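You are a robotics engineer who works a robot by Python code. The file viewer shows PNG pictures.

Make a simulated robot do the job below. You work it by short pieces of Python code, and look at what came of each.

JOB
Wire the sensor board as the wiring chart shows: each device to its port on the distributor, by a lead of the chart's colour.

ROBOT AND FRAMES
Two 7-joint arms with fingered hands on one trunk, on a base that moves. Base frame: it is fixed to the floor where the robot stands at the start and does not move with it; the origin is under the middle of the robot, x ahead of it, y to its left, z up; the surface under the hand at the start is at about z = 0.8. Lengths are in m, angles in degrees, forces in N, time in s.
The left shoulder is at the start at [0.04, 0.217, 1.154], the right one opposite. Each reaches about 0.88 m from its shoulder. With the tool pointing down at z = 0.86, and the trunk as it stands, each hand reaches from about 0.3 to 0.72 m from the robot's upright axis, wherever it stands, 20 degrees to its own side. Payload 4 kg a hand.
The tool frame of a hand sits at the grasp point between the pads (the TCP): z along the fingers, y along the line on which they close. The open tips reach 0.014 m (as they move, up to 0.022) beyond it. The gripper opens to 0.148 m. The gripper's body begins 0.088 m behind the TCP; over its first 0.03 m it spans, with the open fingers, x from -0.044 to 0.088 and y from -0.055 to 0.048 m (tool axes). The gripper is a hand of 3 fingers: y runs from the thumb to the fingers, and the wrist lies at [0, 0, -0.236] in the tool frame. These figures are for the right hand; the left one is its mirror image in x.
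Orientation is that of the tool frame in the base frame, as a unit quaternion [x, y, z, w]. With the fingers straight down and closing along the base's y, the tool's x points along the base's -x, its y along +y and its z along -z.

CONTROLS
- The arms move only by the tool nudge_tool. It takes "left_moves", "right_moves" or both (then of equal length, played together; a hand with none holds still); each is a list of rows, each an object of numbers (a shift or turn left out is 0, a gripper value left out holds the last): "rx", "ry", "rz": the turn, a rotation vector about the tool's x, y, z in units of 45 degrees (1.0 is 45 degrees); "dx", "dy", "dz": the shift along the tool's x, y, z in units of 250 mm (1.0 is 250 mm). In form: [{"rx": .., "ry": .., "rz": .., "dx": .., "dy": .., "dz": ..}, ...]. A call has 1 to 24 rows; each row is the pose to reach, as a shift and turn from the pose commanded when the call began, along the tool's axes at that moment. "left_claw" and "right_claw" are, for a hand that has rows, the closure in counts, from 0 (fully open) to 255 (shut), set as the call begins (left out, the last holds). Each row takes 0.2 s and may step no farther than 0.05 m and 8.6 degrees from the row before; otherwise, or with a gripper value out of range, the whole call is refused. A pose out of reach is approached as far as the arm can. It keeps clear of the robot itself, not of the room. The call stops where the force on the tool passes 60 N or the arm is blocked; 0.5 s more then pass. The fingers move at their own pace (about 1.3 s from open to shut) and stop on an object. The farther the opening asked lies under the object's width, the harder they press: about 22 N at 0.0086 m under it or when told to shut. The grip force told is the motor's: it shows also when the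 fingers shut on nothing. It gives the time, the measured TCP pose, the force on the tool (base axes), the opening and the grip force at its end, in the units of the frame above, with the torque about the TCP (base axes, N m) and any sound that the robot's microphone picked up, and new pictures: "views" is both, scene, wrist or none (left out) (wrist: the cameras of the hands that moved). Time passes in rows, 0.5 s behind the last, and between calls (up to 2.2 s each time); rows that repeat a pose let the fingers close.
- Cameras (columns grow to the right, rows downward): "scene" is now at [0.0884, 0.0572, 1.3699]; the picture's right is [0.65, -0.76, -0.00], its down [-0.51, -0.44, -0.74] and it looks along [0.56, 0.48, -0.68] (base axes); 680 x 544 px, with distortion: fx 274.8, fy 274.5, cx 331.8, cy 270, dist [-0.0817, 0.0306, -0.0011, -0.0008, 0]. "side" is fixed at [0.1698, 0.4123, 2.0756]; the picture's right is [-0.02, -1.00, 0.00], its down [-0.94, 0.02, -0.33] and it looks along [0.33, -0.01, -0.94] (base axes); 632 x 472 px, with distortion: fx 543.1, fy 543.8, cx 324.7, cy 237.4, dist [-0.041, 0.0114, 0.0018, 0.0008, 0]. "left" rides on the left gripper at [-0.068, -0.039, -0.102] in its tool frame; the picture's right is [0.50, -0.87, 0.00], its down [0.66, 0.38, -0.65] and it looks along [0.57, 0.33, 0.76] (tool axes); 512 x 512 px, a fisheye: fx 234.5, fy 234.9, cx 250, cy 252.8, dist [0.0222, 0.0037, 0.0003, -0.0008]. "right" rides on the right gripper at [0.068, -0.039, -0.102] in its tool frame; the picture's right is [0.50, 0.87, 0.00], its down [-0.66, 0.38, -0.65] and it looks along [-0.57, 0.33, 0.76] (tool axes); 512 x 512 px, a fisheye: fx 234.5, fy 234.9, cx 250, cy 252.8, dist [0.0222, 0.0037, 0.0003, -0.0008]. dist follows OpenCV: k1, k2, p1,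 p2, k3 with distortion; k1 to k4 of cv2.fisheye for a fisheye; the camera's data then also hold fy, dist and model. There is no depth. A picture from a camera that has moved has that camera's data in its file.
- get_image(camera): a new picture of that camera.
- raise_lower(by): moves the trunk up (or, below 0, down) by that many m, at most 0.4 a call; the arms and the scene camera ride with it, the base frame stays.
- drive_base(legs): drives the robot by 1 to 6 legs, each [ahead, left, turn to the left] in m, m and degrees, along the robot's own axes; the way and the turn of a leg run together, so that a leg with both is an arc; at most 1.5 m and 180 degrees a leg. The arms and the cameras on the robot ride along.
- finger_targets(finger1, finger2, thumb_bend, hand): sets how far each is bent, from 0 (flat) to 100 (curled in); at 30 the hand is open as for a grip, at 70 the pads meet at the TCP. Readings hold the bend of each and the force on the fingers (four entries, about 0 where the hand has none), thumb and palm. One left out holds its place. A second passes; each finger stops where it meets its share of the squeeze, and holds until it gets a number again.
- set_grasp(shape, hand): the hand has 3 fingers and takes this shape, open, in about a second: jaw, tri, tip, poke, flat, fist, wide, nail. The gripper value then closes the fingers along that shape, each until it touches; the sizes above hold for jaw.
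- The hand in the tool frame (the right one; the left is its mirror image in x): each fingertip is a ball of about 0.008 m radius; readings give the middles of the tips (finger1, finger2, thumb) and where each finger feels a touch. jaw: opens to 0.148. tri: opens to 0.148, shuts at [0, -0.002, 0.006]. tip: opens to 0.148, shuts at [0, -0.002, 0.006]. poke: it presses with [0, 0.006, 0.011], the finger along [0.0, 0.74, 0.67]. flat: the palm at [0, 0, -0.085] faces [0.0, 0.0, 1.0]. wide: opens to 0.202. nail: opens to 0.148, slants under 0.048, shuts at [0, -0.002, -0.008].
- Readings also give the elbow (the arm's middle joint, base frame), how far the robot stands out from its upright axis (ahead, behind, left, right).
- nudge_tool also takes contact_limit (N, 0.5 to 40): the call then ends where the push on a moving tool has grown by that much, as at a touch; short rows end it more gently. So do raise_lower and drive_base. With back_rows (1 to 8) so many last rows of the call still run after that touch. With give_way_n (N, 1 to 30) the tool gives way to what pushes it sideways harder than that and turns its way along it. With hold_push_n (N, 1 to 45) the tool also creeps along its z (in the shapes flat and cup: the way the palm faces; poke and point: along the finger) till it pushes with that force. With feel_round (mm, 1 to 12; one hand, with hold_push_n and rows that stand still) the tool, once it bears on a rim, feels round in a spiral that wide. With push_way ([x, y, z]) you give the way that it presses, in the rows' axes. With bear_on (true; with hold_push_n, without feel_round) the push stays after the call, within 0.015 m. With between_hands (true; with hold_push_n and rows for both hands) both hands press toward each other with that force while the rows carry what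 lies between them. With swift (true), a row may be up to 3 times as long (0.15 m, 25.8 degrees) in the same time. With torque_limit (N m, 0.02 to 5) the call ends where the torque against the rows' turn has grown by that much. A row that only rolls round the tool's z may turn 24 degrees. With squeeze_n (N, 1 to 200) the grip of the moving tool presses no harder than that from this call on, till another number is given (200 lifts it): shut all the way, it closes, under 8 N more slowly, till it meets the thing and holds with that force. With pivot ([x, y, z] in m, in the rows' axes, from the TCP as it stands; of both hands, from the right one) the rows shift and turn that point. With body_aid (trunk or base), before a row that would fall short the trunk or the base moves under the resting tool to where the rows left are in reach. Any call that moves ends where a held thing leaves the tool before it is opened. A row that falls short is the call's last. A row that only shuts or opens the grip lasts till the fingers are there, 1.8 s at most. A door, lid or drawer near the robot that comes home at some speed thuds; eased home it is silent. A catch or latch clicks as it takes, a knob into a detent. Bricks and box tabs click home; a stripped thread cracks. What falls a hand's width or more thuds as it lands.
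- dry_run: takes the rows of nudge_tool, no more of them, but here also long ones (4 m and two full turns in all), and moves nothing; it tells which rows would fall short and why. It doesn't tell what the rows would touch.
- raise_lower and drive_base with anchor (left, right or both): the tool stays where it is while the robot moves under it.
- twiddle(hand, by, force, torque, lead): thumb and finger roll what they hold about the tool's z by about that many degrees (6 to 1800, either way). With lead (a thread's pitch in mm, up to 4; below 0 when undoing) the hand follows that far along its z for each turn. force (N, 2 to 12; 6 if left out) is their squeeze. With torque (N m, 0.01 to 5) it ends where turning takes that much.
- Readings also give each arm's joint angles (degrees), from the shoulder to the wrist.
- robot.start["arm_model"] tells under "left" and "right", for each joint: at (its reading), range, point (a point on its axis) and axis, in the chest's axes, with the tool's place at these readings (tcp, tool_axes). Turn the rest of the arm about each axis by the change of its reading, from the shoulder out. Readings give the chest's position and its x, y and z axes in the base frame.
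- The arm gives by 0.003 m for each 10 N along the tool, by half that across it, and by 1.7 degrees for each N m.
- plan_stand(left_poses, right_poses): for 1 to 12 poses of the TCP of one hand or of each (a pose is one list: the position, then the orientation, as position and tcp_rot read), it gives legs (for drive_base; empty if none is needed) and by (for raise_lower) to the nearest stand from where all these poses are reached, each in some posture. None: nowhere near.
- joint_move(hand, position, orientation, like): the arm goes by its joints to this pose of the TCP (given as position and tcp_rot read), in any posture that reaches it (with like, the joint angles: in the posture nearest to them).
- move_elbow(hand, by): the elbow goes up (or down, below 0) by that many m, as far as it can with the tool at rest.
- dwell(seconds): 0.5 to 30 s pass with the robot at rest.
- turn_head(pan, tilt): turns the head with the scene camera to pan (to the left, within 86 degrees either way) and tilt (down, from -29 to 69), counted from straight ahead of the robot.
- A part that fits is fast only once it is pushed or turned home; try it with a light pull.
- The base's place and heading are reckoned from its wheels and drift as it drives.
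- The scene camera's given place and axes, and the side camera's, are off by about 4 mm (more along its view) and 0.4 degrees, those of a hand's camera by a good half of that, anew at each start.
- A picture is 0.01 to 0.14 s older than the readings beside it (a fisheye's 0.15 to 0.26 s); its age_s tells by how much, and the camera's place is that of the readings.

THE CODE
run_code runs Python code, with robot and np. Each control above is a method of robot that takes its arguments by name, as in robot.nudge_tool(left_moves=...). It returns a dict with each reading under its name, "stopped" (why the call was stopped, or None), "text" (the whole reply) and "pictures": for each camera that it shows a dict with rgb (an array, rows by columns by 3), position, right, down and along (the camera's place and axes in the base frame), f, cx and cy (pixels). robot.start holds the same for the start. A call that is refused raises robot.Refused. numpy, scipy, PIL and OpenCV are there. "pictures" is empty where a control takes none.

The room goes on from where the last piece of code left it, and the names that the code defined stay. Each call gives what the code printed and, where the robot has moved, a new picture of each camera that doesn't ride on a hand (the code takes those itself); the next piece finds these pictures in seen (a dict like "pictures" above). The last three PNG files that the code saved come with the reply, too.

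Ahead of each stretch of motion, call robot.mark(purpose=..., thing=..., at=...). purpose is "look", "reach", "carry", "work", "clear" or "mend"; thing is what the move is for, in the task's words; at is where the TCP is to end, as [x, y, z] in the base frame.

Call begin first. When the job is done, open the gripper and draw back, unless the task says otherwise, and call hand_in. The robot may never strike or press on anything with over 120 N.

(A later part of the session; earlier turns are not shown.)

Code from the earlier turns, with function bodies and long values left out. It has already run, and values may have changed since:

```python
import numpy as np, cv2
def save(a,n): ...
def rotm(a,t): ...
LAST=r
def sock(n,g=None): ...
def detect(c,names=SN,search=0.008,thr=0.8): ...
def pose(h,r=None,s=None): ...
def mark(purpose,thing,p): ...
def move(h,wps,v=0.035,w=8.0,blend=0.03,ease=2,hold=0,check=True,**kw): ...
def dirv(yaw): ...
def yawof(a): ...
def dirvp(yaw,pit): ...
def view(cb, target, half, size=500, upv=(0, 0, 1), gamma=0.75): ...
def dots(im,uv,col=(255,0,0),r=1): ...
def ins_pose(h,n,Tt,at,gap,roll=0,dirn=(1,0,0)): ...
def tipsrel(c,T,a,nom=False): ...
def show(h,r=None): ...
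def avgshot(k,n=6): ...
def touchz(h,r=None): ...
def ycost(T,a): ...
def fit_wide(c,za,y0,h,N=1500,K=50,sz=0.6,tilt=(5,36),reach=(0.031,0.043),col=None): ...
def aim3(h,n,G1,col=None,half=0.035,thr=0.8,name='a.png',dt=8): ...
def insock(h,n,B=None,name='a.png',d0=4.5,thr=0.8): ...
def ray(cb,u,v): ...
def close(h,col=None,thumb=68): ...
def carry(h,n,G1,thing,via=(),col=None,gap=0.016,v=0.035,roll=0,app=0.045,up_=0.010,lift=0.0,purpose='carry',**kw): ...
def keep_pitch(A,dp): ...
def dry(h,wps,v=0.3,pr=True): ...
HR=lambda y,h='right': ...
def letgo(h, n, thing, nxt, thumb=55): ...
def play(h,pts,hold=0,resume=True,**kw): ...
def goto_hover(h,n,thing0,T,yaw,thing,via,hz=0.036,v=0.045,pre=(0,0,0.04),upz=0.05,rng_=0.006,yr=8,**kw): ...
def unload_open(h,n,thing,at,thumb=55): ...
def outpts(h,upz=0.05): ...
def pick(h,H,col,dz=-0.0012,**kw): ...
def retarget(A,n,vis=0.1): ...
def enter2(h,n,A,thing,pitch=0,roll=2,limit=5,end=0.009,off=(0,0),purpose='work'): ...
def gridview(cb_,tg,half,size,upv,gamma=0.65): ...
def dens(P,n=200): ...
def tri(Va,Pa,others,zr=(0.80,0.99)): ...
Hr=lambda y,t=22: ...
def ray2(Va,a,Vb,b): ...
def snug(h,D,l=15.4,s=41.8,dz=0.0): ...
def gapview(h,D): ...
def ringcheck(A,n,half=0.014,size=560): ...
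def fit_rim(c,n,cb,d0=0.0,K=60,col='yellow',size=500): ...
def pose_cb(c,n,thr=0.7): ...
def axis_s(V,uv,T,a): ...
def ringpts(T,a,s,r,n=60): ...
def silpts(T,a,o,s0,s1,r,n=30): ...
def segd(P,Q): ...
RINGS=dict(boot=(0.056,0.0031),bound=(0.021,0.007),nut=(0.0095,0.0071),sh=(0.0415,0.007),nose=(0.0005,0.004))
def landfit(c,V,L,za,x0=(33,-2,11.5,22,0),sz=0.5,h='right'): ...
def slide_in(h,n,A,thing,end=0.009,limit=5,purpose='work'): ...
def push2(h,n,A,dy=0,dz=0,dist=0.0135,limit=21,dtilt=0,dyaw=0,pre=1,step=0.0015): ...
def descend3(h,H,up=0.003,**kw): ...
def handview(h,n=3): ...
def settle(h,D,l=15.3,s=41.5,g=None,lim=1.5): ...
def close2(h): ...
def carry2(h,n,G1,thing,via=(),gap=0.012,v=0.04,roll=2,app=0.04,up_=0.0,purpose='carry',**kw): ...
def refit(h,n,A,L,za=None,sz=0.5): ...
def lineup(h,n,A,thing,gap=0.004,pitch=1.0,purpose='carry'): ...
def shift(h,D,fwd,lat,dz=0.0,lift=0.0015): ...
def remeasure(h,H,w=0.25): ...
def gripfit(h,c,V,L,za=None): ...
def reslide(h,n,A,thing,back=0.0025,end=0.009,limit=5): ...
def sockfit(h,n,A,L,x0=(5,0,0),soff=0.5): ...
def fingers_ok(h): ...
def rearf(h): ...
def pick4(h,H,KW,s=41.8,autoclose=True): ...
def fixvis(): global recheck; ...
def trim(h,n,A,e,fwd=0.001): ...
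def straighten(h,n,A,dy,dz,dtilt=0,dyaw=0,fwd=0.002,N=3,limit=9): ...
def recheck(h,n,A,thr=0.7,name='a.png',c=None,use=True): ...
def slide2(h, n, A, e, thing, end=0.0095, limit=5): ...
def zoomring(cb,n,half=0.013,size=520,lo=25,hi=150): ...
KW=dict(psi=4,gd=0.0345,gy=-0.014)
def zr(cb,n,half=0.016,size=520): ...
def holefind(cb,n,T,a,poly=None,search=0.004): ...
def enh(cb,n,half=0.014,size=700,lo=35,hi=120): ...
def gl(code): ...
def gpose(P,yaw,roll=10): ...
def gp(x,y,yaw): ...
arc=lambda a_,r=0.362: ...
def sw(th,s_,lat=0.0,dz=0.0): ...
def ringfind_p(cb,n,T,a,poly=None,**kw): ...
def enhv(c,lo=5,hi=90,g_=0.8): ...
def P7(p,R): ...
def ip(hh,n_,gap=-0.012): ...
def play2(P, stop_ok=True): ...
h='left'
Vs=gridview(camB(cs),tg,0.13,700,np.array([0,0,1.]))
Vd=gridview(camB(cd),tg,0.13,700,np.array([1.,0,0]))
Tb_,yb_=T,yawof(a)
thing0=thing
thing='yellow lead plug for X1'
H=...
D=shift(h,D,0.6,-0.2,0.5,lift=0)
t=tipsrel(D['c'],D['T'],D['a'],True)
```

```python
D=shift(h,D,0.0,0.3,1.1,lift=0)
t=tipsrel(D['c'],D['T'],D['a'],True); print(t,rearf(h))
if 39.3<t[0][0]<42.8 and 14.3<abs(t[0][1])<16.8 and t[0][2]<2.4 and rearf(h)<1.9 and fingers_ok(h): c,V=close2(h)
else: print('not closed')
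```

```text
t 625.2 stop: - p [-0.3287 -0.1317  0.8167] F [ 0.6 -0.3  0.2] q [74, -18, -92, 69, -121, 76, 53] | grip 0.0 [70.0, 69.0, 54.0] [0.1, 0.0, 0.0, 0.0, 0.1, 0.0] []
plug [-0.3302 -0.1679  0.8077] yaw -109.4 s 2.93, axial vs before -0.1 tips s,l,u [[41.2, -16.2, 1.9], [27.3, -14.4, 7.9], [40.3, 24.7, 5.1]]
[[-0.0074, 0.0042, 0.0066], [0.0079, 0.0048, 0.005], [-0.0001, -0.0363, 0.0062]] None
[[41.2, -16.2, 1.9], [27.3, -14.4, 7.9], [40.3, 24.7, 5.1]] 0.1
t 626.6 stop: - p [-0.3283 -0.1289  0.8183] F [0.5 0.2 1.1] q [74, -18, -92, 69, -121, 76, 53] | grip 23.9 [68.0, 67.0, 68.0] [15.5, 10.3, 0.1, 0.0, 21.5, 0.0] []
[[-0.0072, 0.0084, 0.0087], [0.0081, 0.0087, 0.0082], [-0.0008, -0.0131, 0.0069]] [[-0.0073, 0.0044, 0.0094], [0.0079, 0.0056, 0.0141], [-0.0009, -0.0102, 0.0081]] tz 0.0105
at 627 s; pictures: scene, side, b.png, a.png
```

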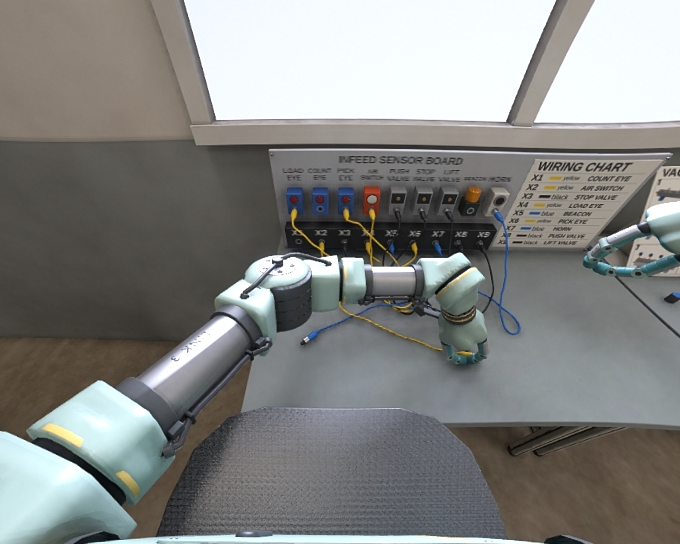

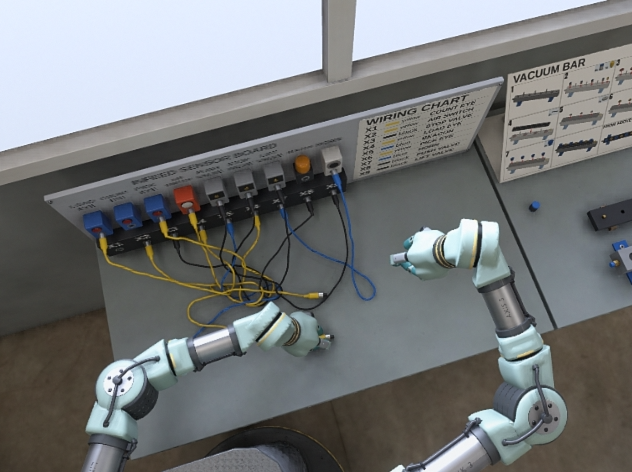

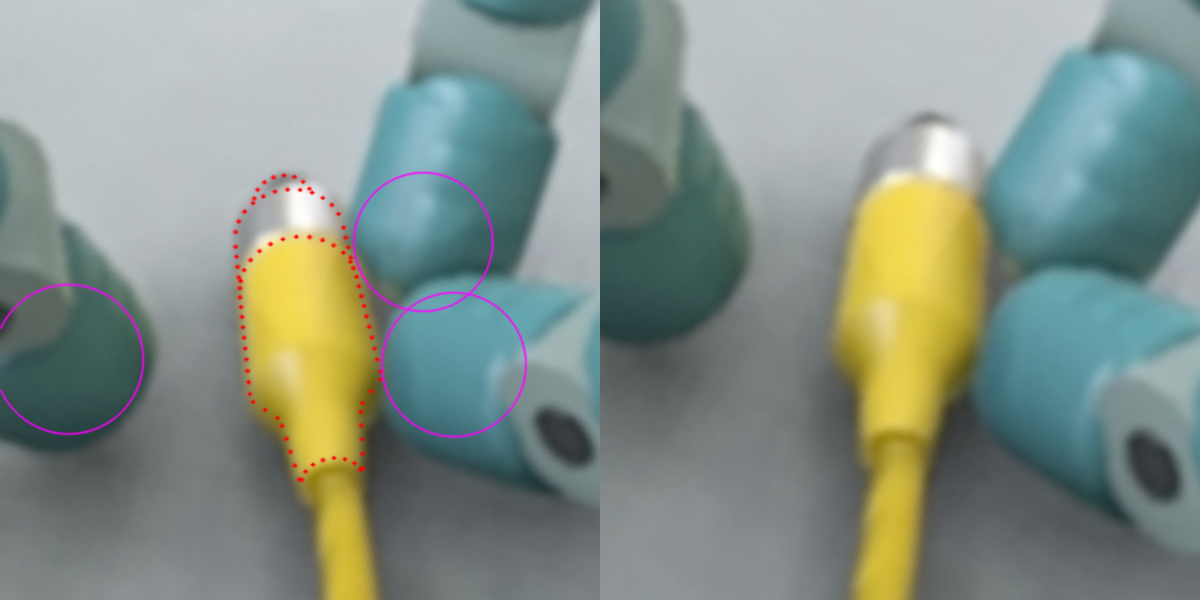

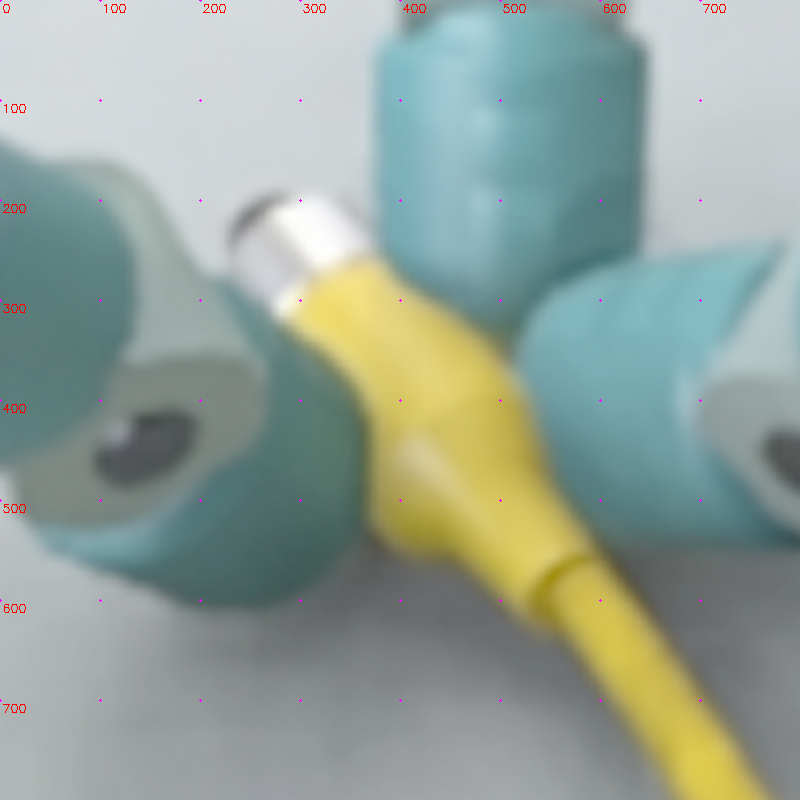

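```python
L=dict(boot=[(527,615),(530,585),(552,562),(578,553),(600,565)],bound=[(372,258),(345,260),(315,278),(288,310)],nut=[(330,195),(300,193),(268,208),(240,238)],nose=[(280,193),(250,203),(230,232)],sh=[(455,553),(420,556),(390,543),(372,510)])
G1=gripfit(h,c,V,L,za=0.0118)
n='X1'; pi_,Ri=ins_pose(h,n,G1['Tt'],G1['at'],0.012,-42); print(pi_,sock(n))
p0,R0=pose(h)
RR=lambda y,r:rotm(dirv(y),np.radians(r))@HR(y,h)
wps=[(p0+[0.0,0.008,0.045],HR(-104,h)),(np.array([-0.33,0.03,0.93]),HR(-85,h)),(np.array([-0.30,0.21,0.935]),RR(-45,-15)),(np.array([-0.18,0.275,0.895]),RR(-8,-38)),(pi_+[-0.045,0.003,0.004],Ri),(pi_,Ri)]
dry(h,wps+[(pi_+[0.026,0,0],Ri)])
# clearance of the hand's box from the LOAD EYE plug at the deepest pose
pd_=pi_+[0.026,0,0]; Q=np.array([Ri.T@(sock('D1')+[-x,0,0]-pd_) for x in (0.0,0.02,0.046,0.07)]); print(np.round(Q,3))
```

```text
s0,y,za,tilt,yaw [34.  -2.  11.7 22.8  2.8] cost 6.5 sd [0.4 0.2 0.5 0.4 0.4] Tt [31.3 -0.3 24.9] reach 38.5
pitch 0.7
[-0.0505  0.2693  0.8706] [0.     0.2637 0.8611]
10 every row is in reach
[[ 0.047  0.072 -0.057]
 [ 0.028  0.071 -0.065]
 [ 0.004  0.07  -0.075]
 [-0.018  0.069 -0.084]]
at 627 s; pictures: scene, side, b.png
```

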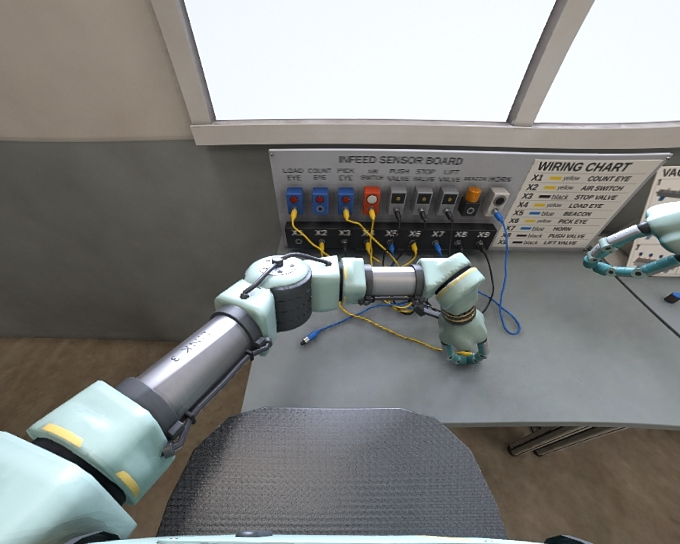

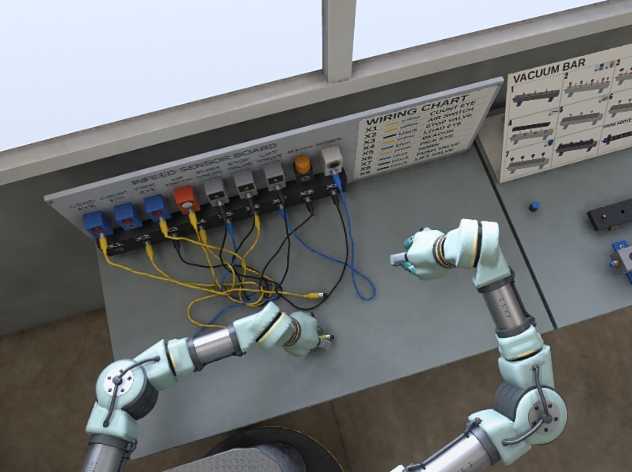

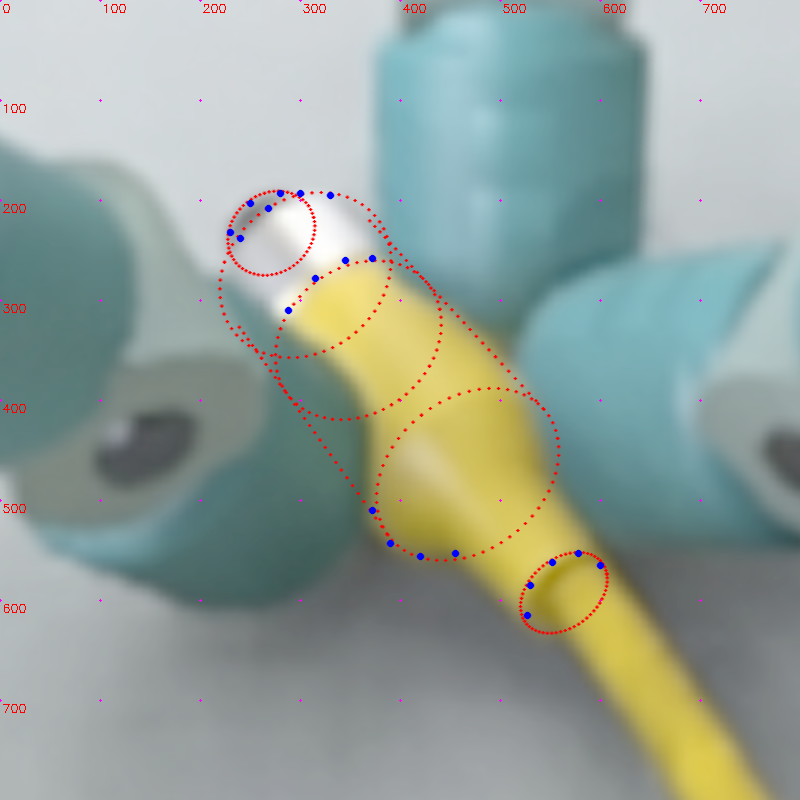

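```python
mark('carry',thing,pi_); move(h,wps,v=0.035,ease=3,hold=1,blend=0.035); show(h); print(LAST[h+'_fingertips'],touchz(h))
A=recheck(h,n,G1)
```

```text
t 632.5 stop: - p [-0.0496  0.2682  0.8701] F [-0.3  0.7  0.5] q [61, 30, -56, 73, -117, 67, 112] | grip 22.0 [67.0, 68.0, 68.0] [11.6, 11.1, 0.0, 0.1, 21.0, 0.1] []
[[-0.0065, 0.0097, 0.008], [0.0072, 0.0094, 0.0085], [-0.0008, -0.0131, 0.0069]] 0.010166666666666666
[] rms 0.00 tcp [-0.0497  0.2684  0.8703] | ring (array([0. , 1.2, 0.5]), 0.95, 0.41)
tip-socket [-11.2  -2.1  -0.8] yaw 0.0 pitch -0.0 read [-0.0496  0.2682  0.8701] [[-0.0074, 0.0054, 0.0093], [0.007, 0.0057, 0.0137], [-0.0004, -0.0098, 0.0075]]
at 633 s; pictures: scene, side, a.png
```

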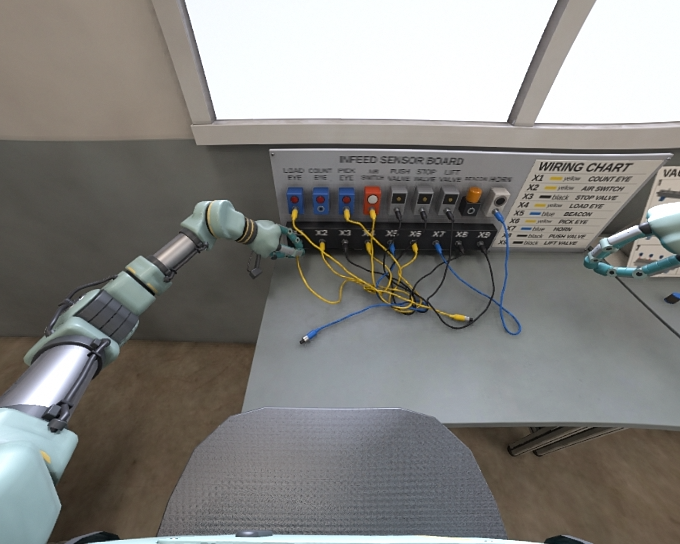

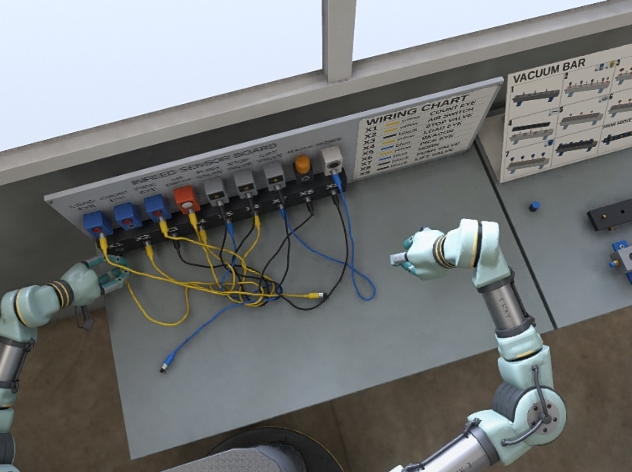

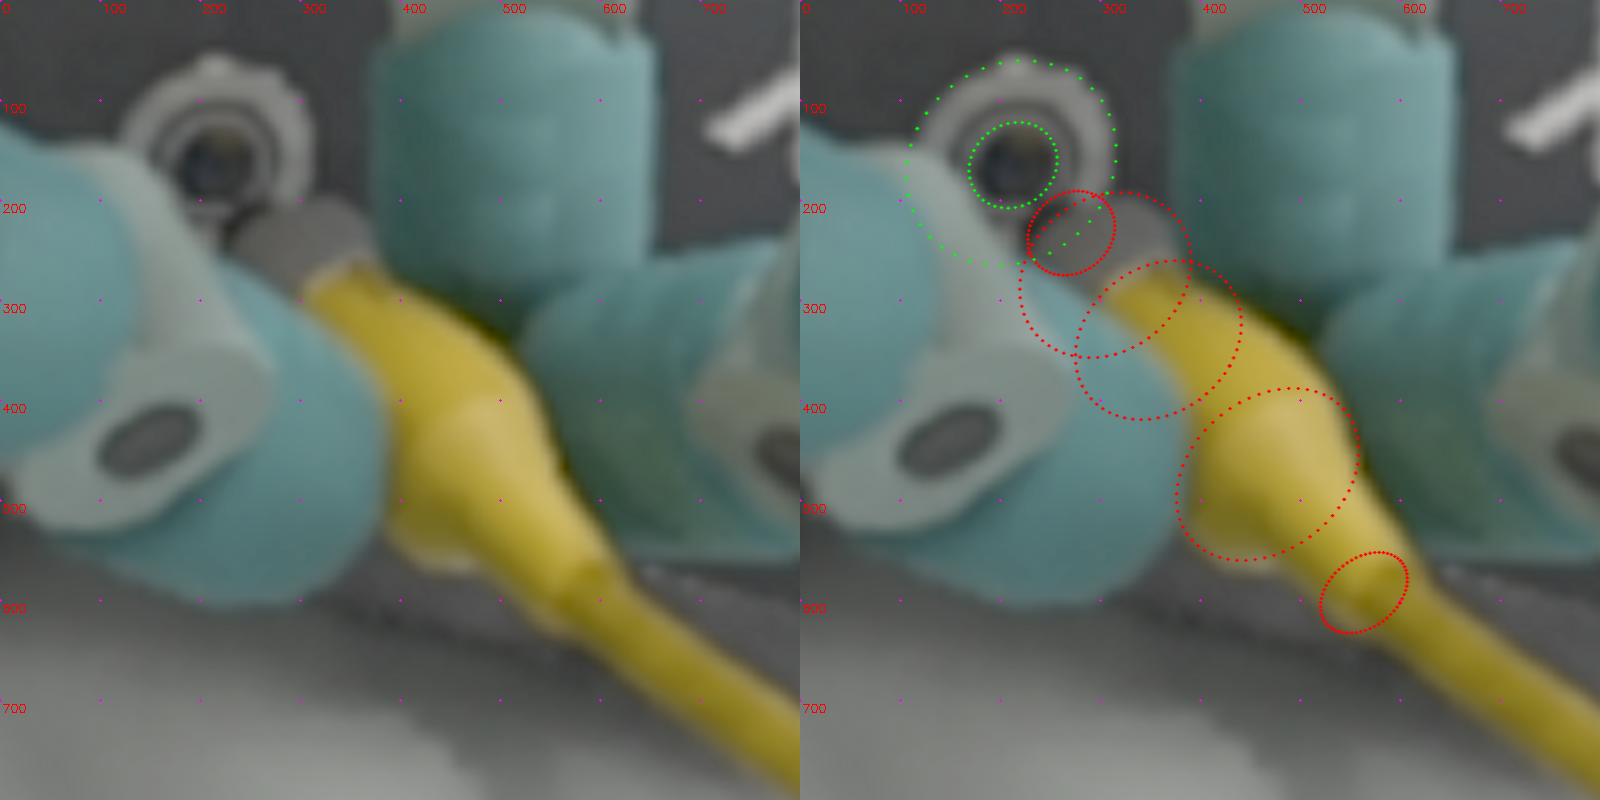

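```python
L=dict(boot=[(548,625),(552,598),(572,575),(598,565),(622,578)],bound=[(380,268),(355,268),(325,282),(303,303)],nut=[(345,203),(315,197),(275,210),(245,235)],nose=[(262,203),(238,212),(222,235)],sh=[(470,570),(435,570),(403,555),(385,525)])
A1=refit(h,n,A,L,za=0.0116,sz=0.4)
```

```text
s0,y,za,tilt,yaw [32.3 -2.2 11.5 22.   0.9] cost 4.3 sd [0.3 0.2 0.4 0.4 0.4] Tt [29.9 -1.6 23.6] reach 36.6
tip-socket [-13.1  -0.7  -1.1] yaw 1.9 pitch -0.7
at 633 s; pictures: b.png
```

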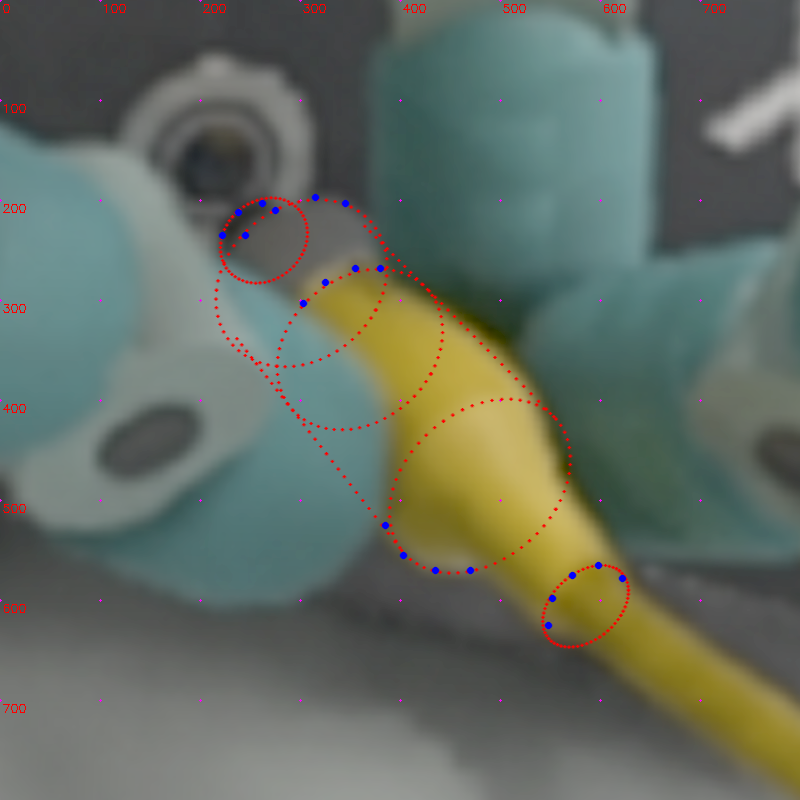

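```python
B=dict(A1,a=dirvp(yawof(A1['a'])-0.7,np.degrees(np.arcsin(A1['a'][2]))))
off=np.array([0,-0.0017,0.0002]); B['p']=B['p']-off
A2=lineup(h,n,B,thing,gap=0.005,pitch=0.8)
o=detect(A2['c'],search=0.006,thr=0.3); print({k:(np.round(f['d']*1000,1),round(f['sc'],2)) for k,f in o.items()})
save(cv2.resize(A2['c']['rgb'],(1024,1024),interpolation=cv2.INTER_CUBIC),'b.png')
```

```text
move [ 7.9 -0.2  0.4] turn 1.9 tilt 23.1
t 633.4 stop: - p [-0.0427  0.2682  0.8699] F [-0.5  0.   0.2] q [62, 29, -56, 71, -116, 67, 108] | grip 22.1 [67.0, 68.0, 68.0] [11.6, 11.2, 0.0, 0.0, 20.9, 0.1] []
[] rms 0.00 tcp [-0.0427  0.2684  0.8708] | ring (array([0. , 0.7, 1.8]), 0.96, 0.29)
tip-socket [-6.  -1.  -1.2] yaw 0.8 pitch 0.5 read [-0.0427  0.2682  0.8699] [[-0.0063, 0.0049, 0.0084], [0.0072, 0.0052, 0.0137], [-0.0009, -0.0094, 0.008]]
{'X4': (array([0., 1., 1.]), 0.42), 'X5': (array([ 0. , -1.6,  0.8]), 0.34), 'X6': (array([ 0. , -2.9,  3.1]), 0.38), 'D5': (array([ 0. , -2.2, -2.2]), 0.43), 'D6': (array([ 0. , -4.9,  0.9]), 0.35), 'D7': (array([ 0. , -0.1,  1.1]), 0.48)}
at 633 s; pictures: scene, side, a.png, b.png
```

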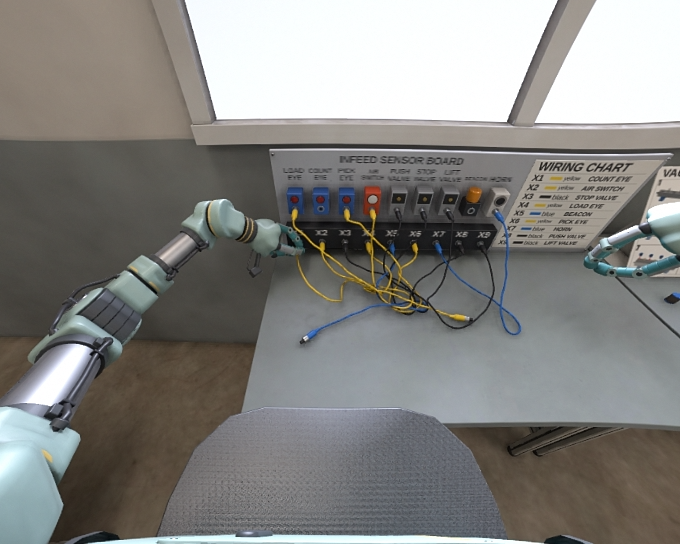

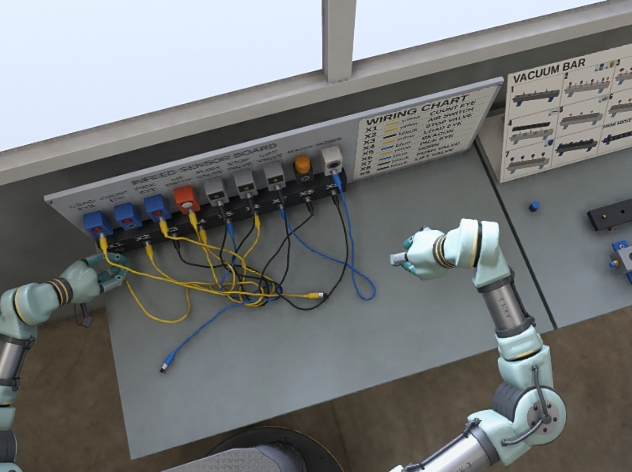

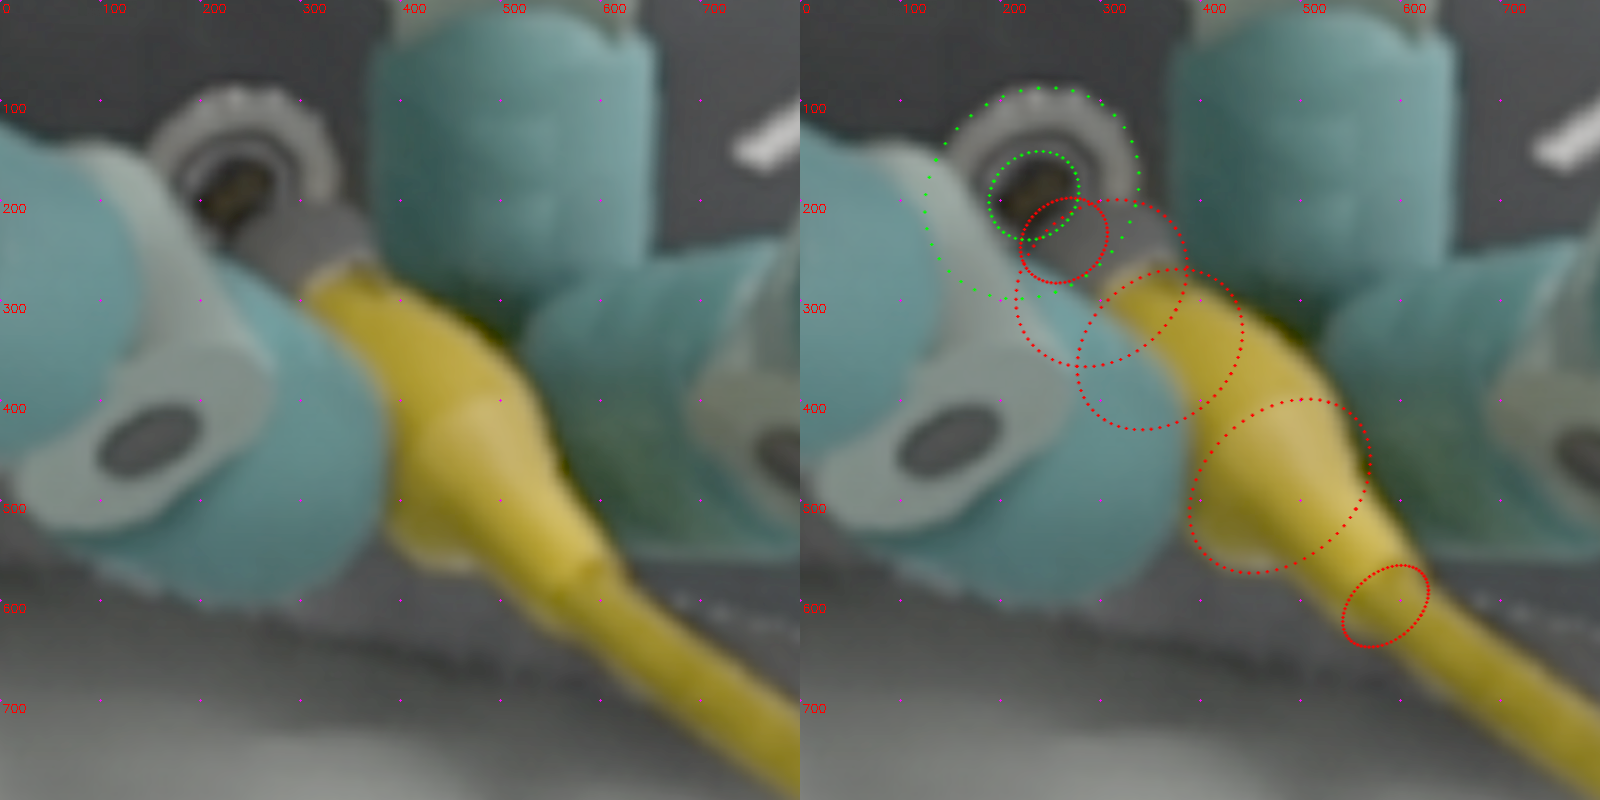

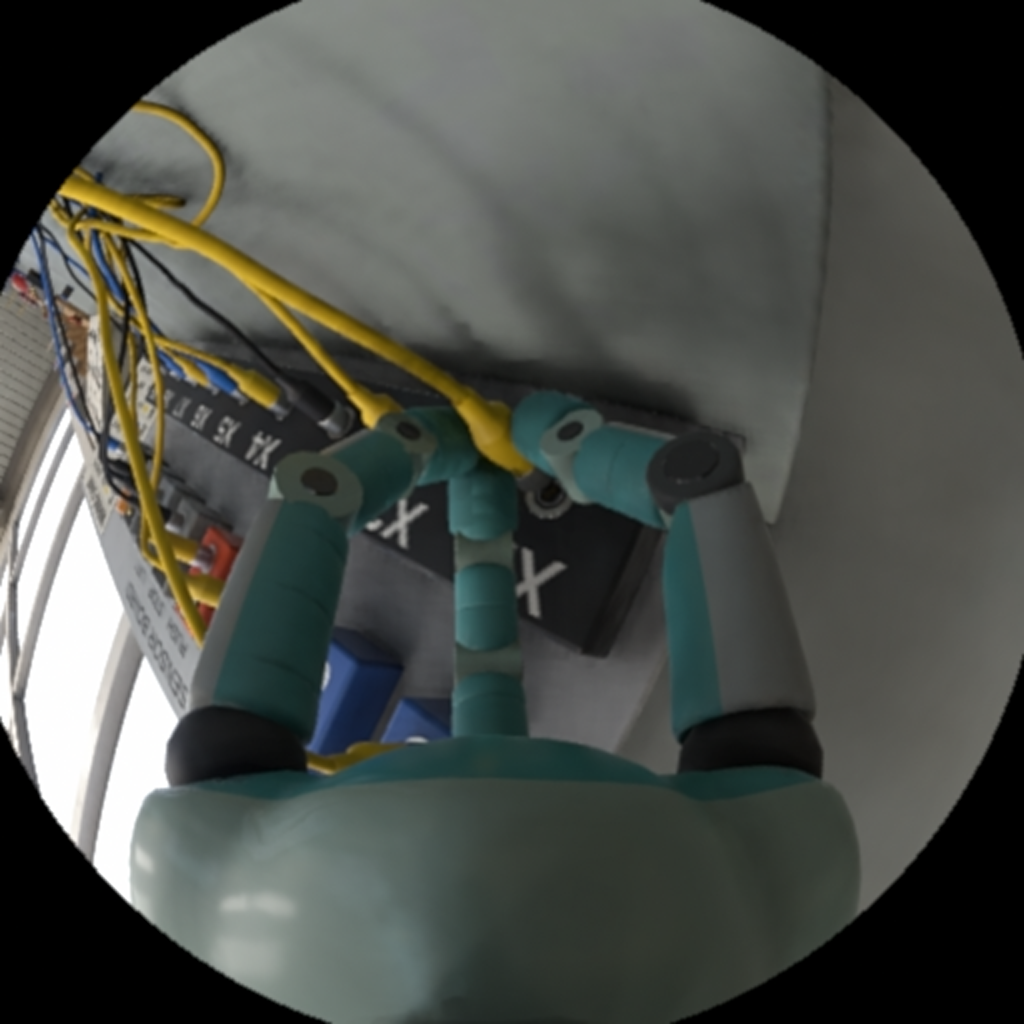

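```python
cb=dict(A2['cb'],rgb=avgshot(h,10)['rgb']); ims=[]
for k in ('X3','X4','D4'):
    im,pp=view(cb,sock(k),0.02,500,gamma=0.7); im2=im.copy(); an_=np.linspace(0,6.28,50)
    dots(im2,pp(sock(k)+0.0098*np.c_[0*an_,np.cos(an_),np.sin(an_)]),(0,255,0))
    for s_ in (0.0,0.0115): dots(im2,pp(sock(k)+[-s_,0,0]+0.0074*np.c_[0*an_,np.cos(an_),np.sin(an_)]),(255,0,0))
    dots(im2,pp(sock(k)+np.c_[np.arange(-4,5,2)*0.001,np.zeros(5),np.full(5,0.0125)]),(255,255,0),2)
    ims.append(np.vstack([im,im2]))
save(np.hstack(ims),'a.png')
```

```text
at 633 s; pictures: a.png
```

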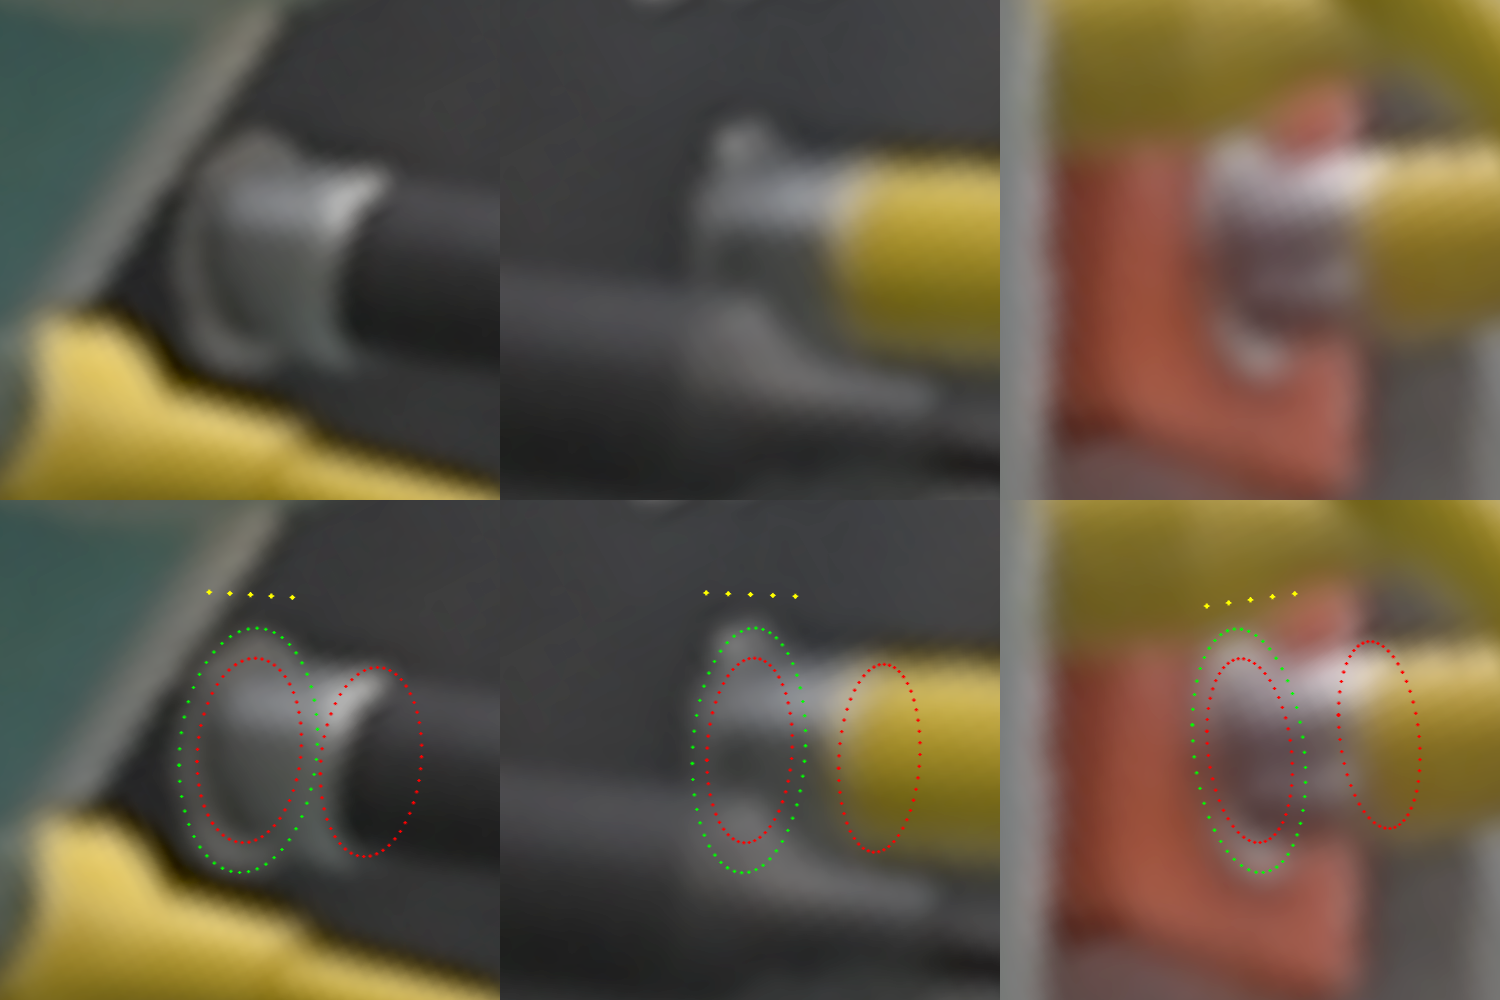

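```python
A3=slide2(h,n,A2,(-6.0,0.2,-1.3),thing)
def enh2(A,n,half=0.014,size=700,lo=20,hi=130):
    cb=A['cb']; up=-A['R'][:,2]*[0,1,1]; up/=np.linalg.norm(up)
    im,pp=view(cb,sock(n),half,size,gamma=1,upv=up); g=np.clip((im.astype(float).mean(2)-lo)/(hi-lo),0,1)**0.8*255; im=np.repeat(g[...,None],3,2).astype(np.uint8); im2=im.copy(); an=np.linspace(0,6.28,60)
    for r_ in (0.0094,0.0064): dots(im2,pp(sock(n)+r_*np.c_[0*an,np.cos(an),np.sin(an)]),(0,255,0))
    for dep,col in [(0.001,(255,0,0)),(0.0055,(255,255,0))]:
        for k in ('nut','bound'): dots(im2,pp(ringpts(sock(n)+[dep,0,0],np.array([1.,0,0]),*RINGS[k])),col)
    return np.hstack([im,im2])
save(enh2(A3,n),'b.png')
```

```text
t 636.6 stop: stopped in row 12 (left hand): the force on the tool changed by as much as  p [-0.0313  0.2664  0.8709] F [-1.7 -0.7  1.3] q [63, 28, -56, 67, -115, 67, 105] | grip 21.9 [67.0, 68.0, 68.0] [11.5, 11.4, 0.0, 0.0, 20.9, 0.1] []
stopped in row 12 (left hand): the force on the tool changed by as much as was asked; the commanded pose now lies on the row's line, as far along as the tool got [[-0.0065, 0.0097, 0.008], [0.0072, 0.0094, 0.0085], [-0.0008, -0.0131, 0.0069]]
[] rms 0.00 tcp [-0.0309  0.267   0.8699] | ring (array([0. , 0.2, 0.3]), 0.97, 0.17)
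tip-socket [ 5.8 -1.8 -0.5] yaw 0.7 pitch 0.6 read [-0.0313  0.2664  0.8709] [[-0.0068, 0.0054, 0.0088], [0.0064, 0.0056, 0.0147], [-0.0007, -0.0094, 0.0083]]
at 637 s; pictures: scene, side, a.png, b.png
```

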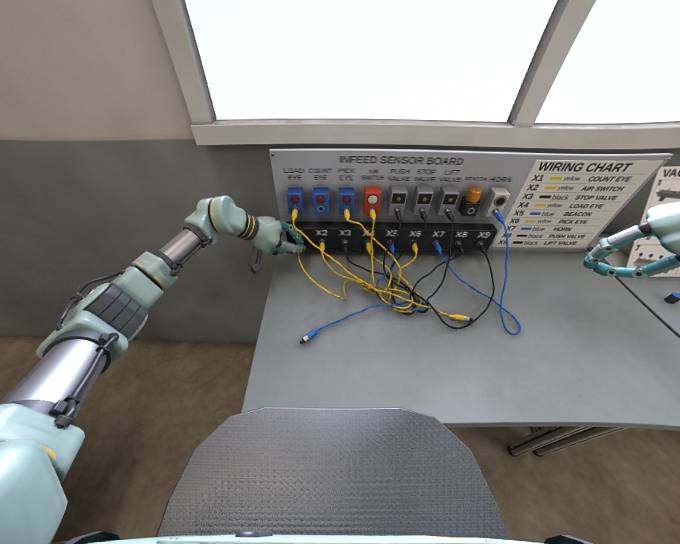

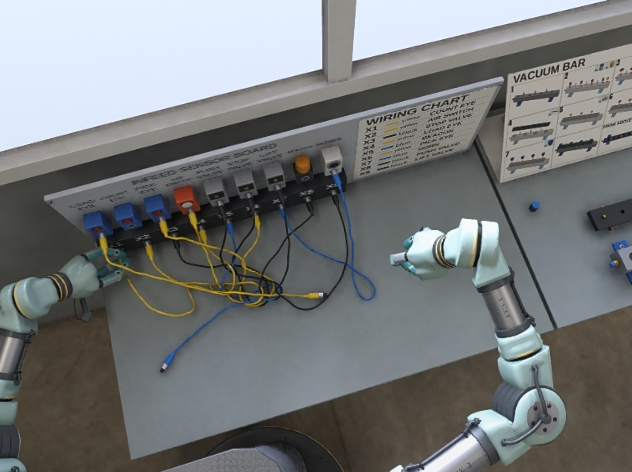

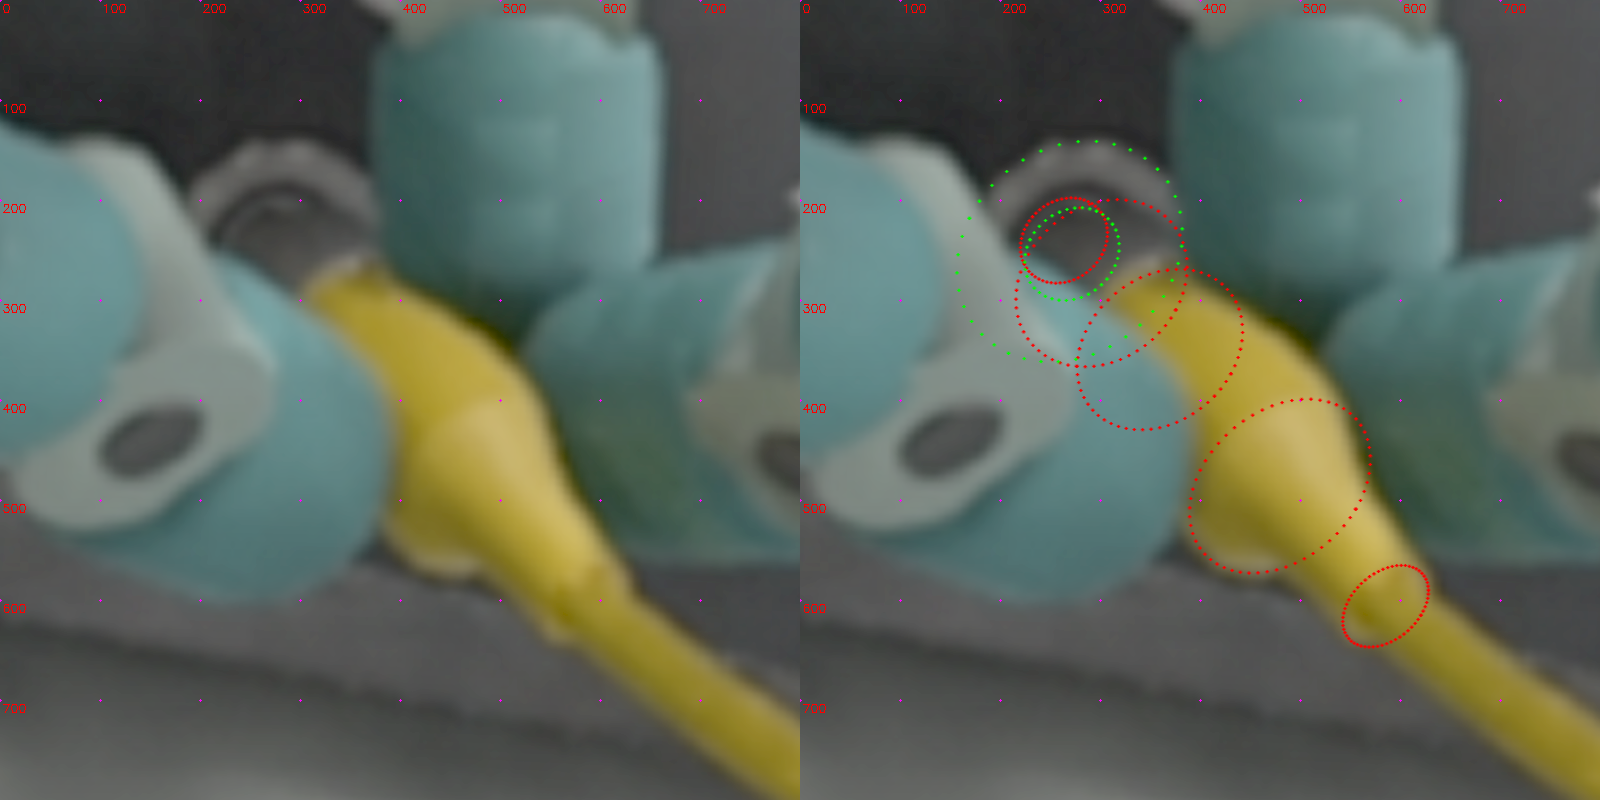

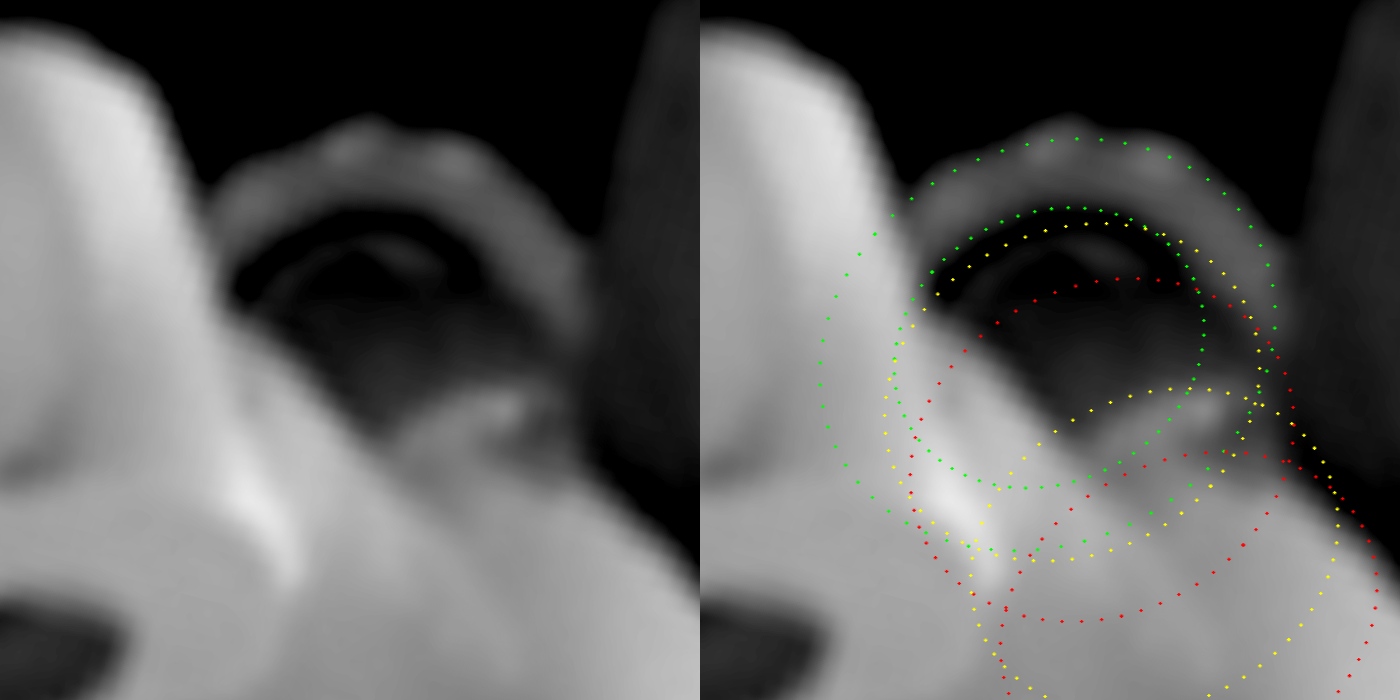

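```python
mark('work',thing,pose(h)[0]+[0.005,0,0])
S=push2(h,n,A3,dy=0.0,dz=0.0005,dtilt=1.4,dyaw=1.2,dist=0.0105,limit=17,pre=1); print(S['snap'])
```

```text
t 638.7 stop: - p [-0.0254  0.2682  0.8702] F [-9.4  2.8  0.7] q [63, 27, -56, 66, -115, 65, 106] | grip 22.5 [67.0, 68.0, 68.0] [11.5, 11.1, 0.1, 0.0, 22.6, 0.0] ['heard: snap']
None [[-0.008, 0.0095, 0.0085], [0.0053, 0.009, 0.0077], [0.0, -0.0133, 0.0058]]
[] rms 0.00 tcp [-0.0255  0.2678  0.8698] | ring (array([ 0. , -0.8, -0.3]), 0.99, 0.05)
  ring not used
tip-socket [11.4 -0.1  0.3] yaw 2.0 pitch 1.6 read [-0.0254  0.2682  0.8702] [[-0.0082, 0.0059, 0.0088], [0.0058, 0.0057, 0.0152], [-0.0014, -0.0087, 0.0081]]
['heard: snap']
at 639 s; pictures: scene, side, a.png
```

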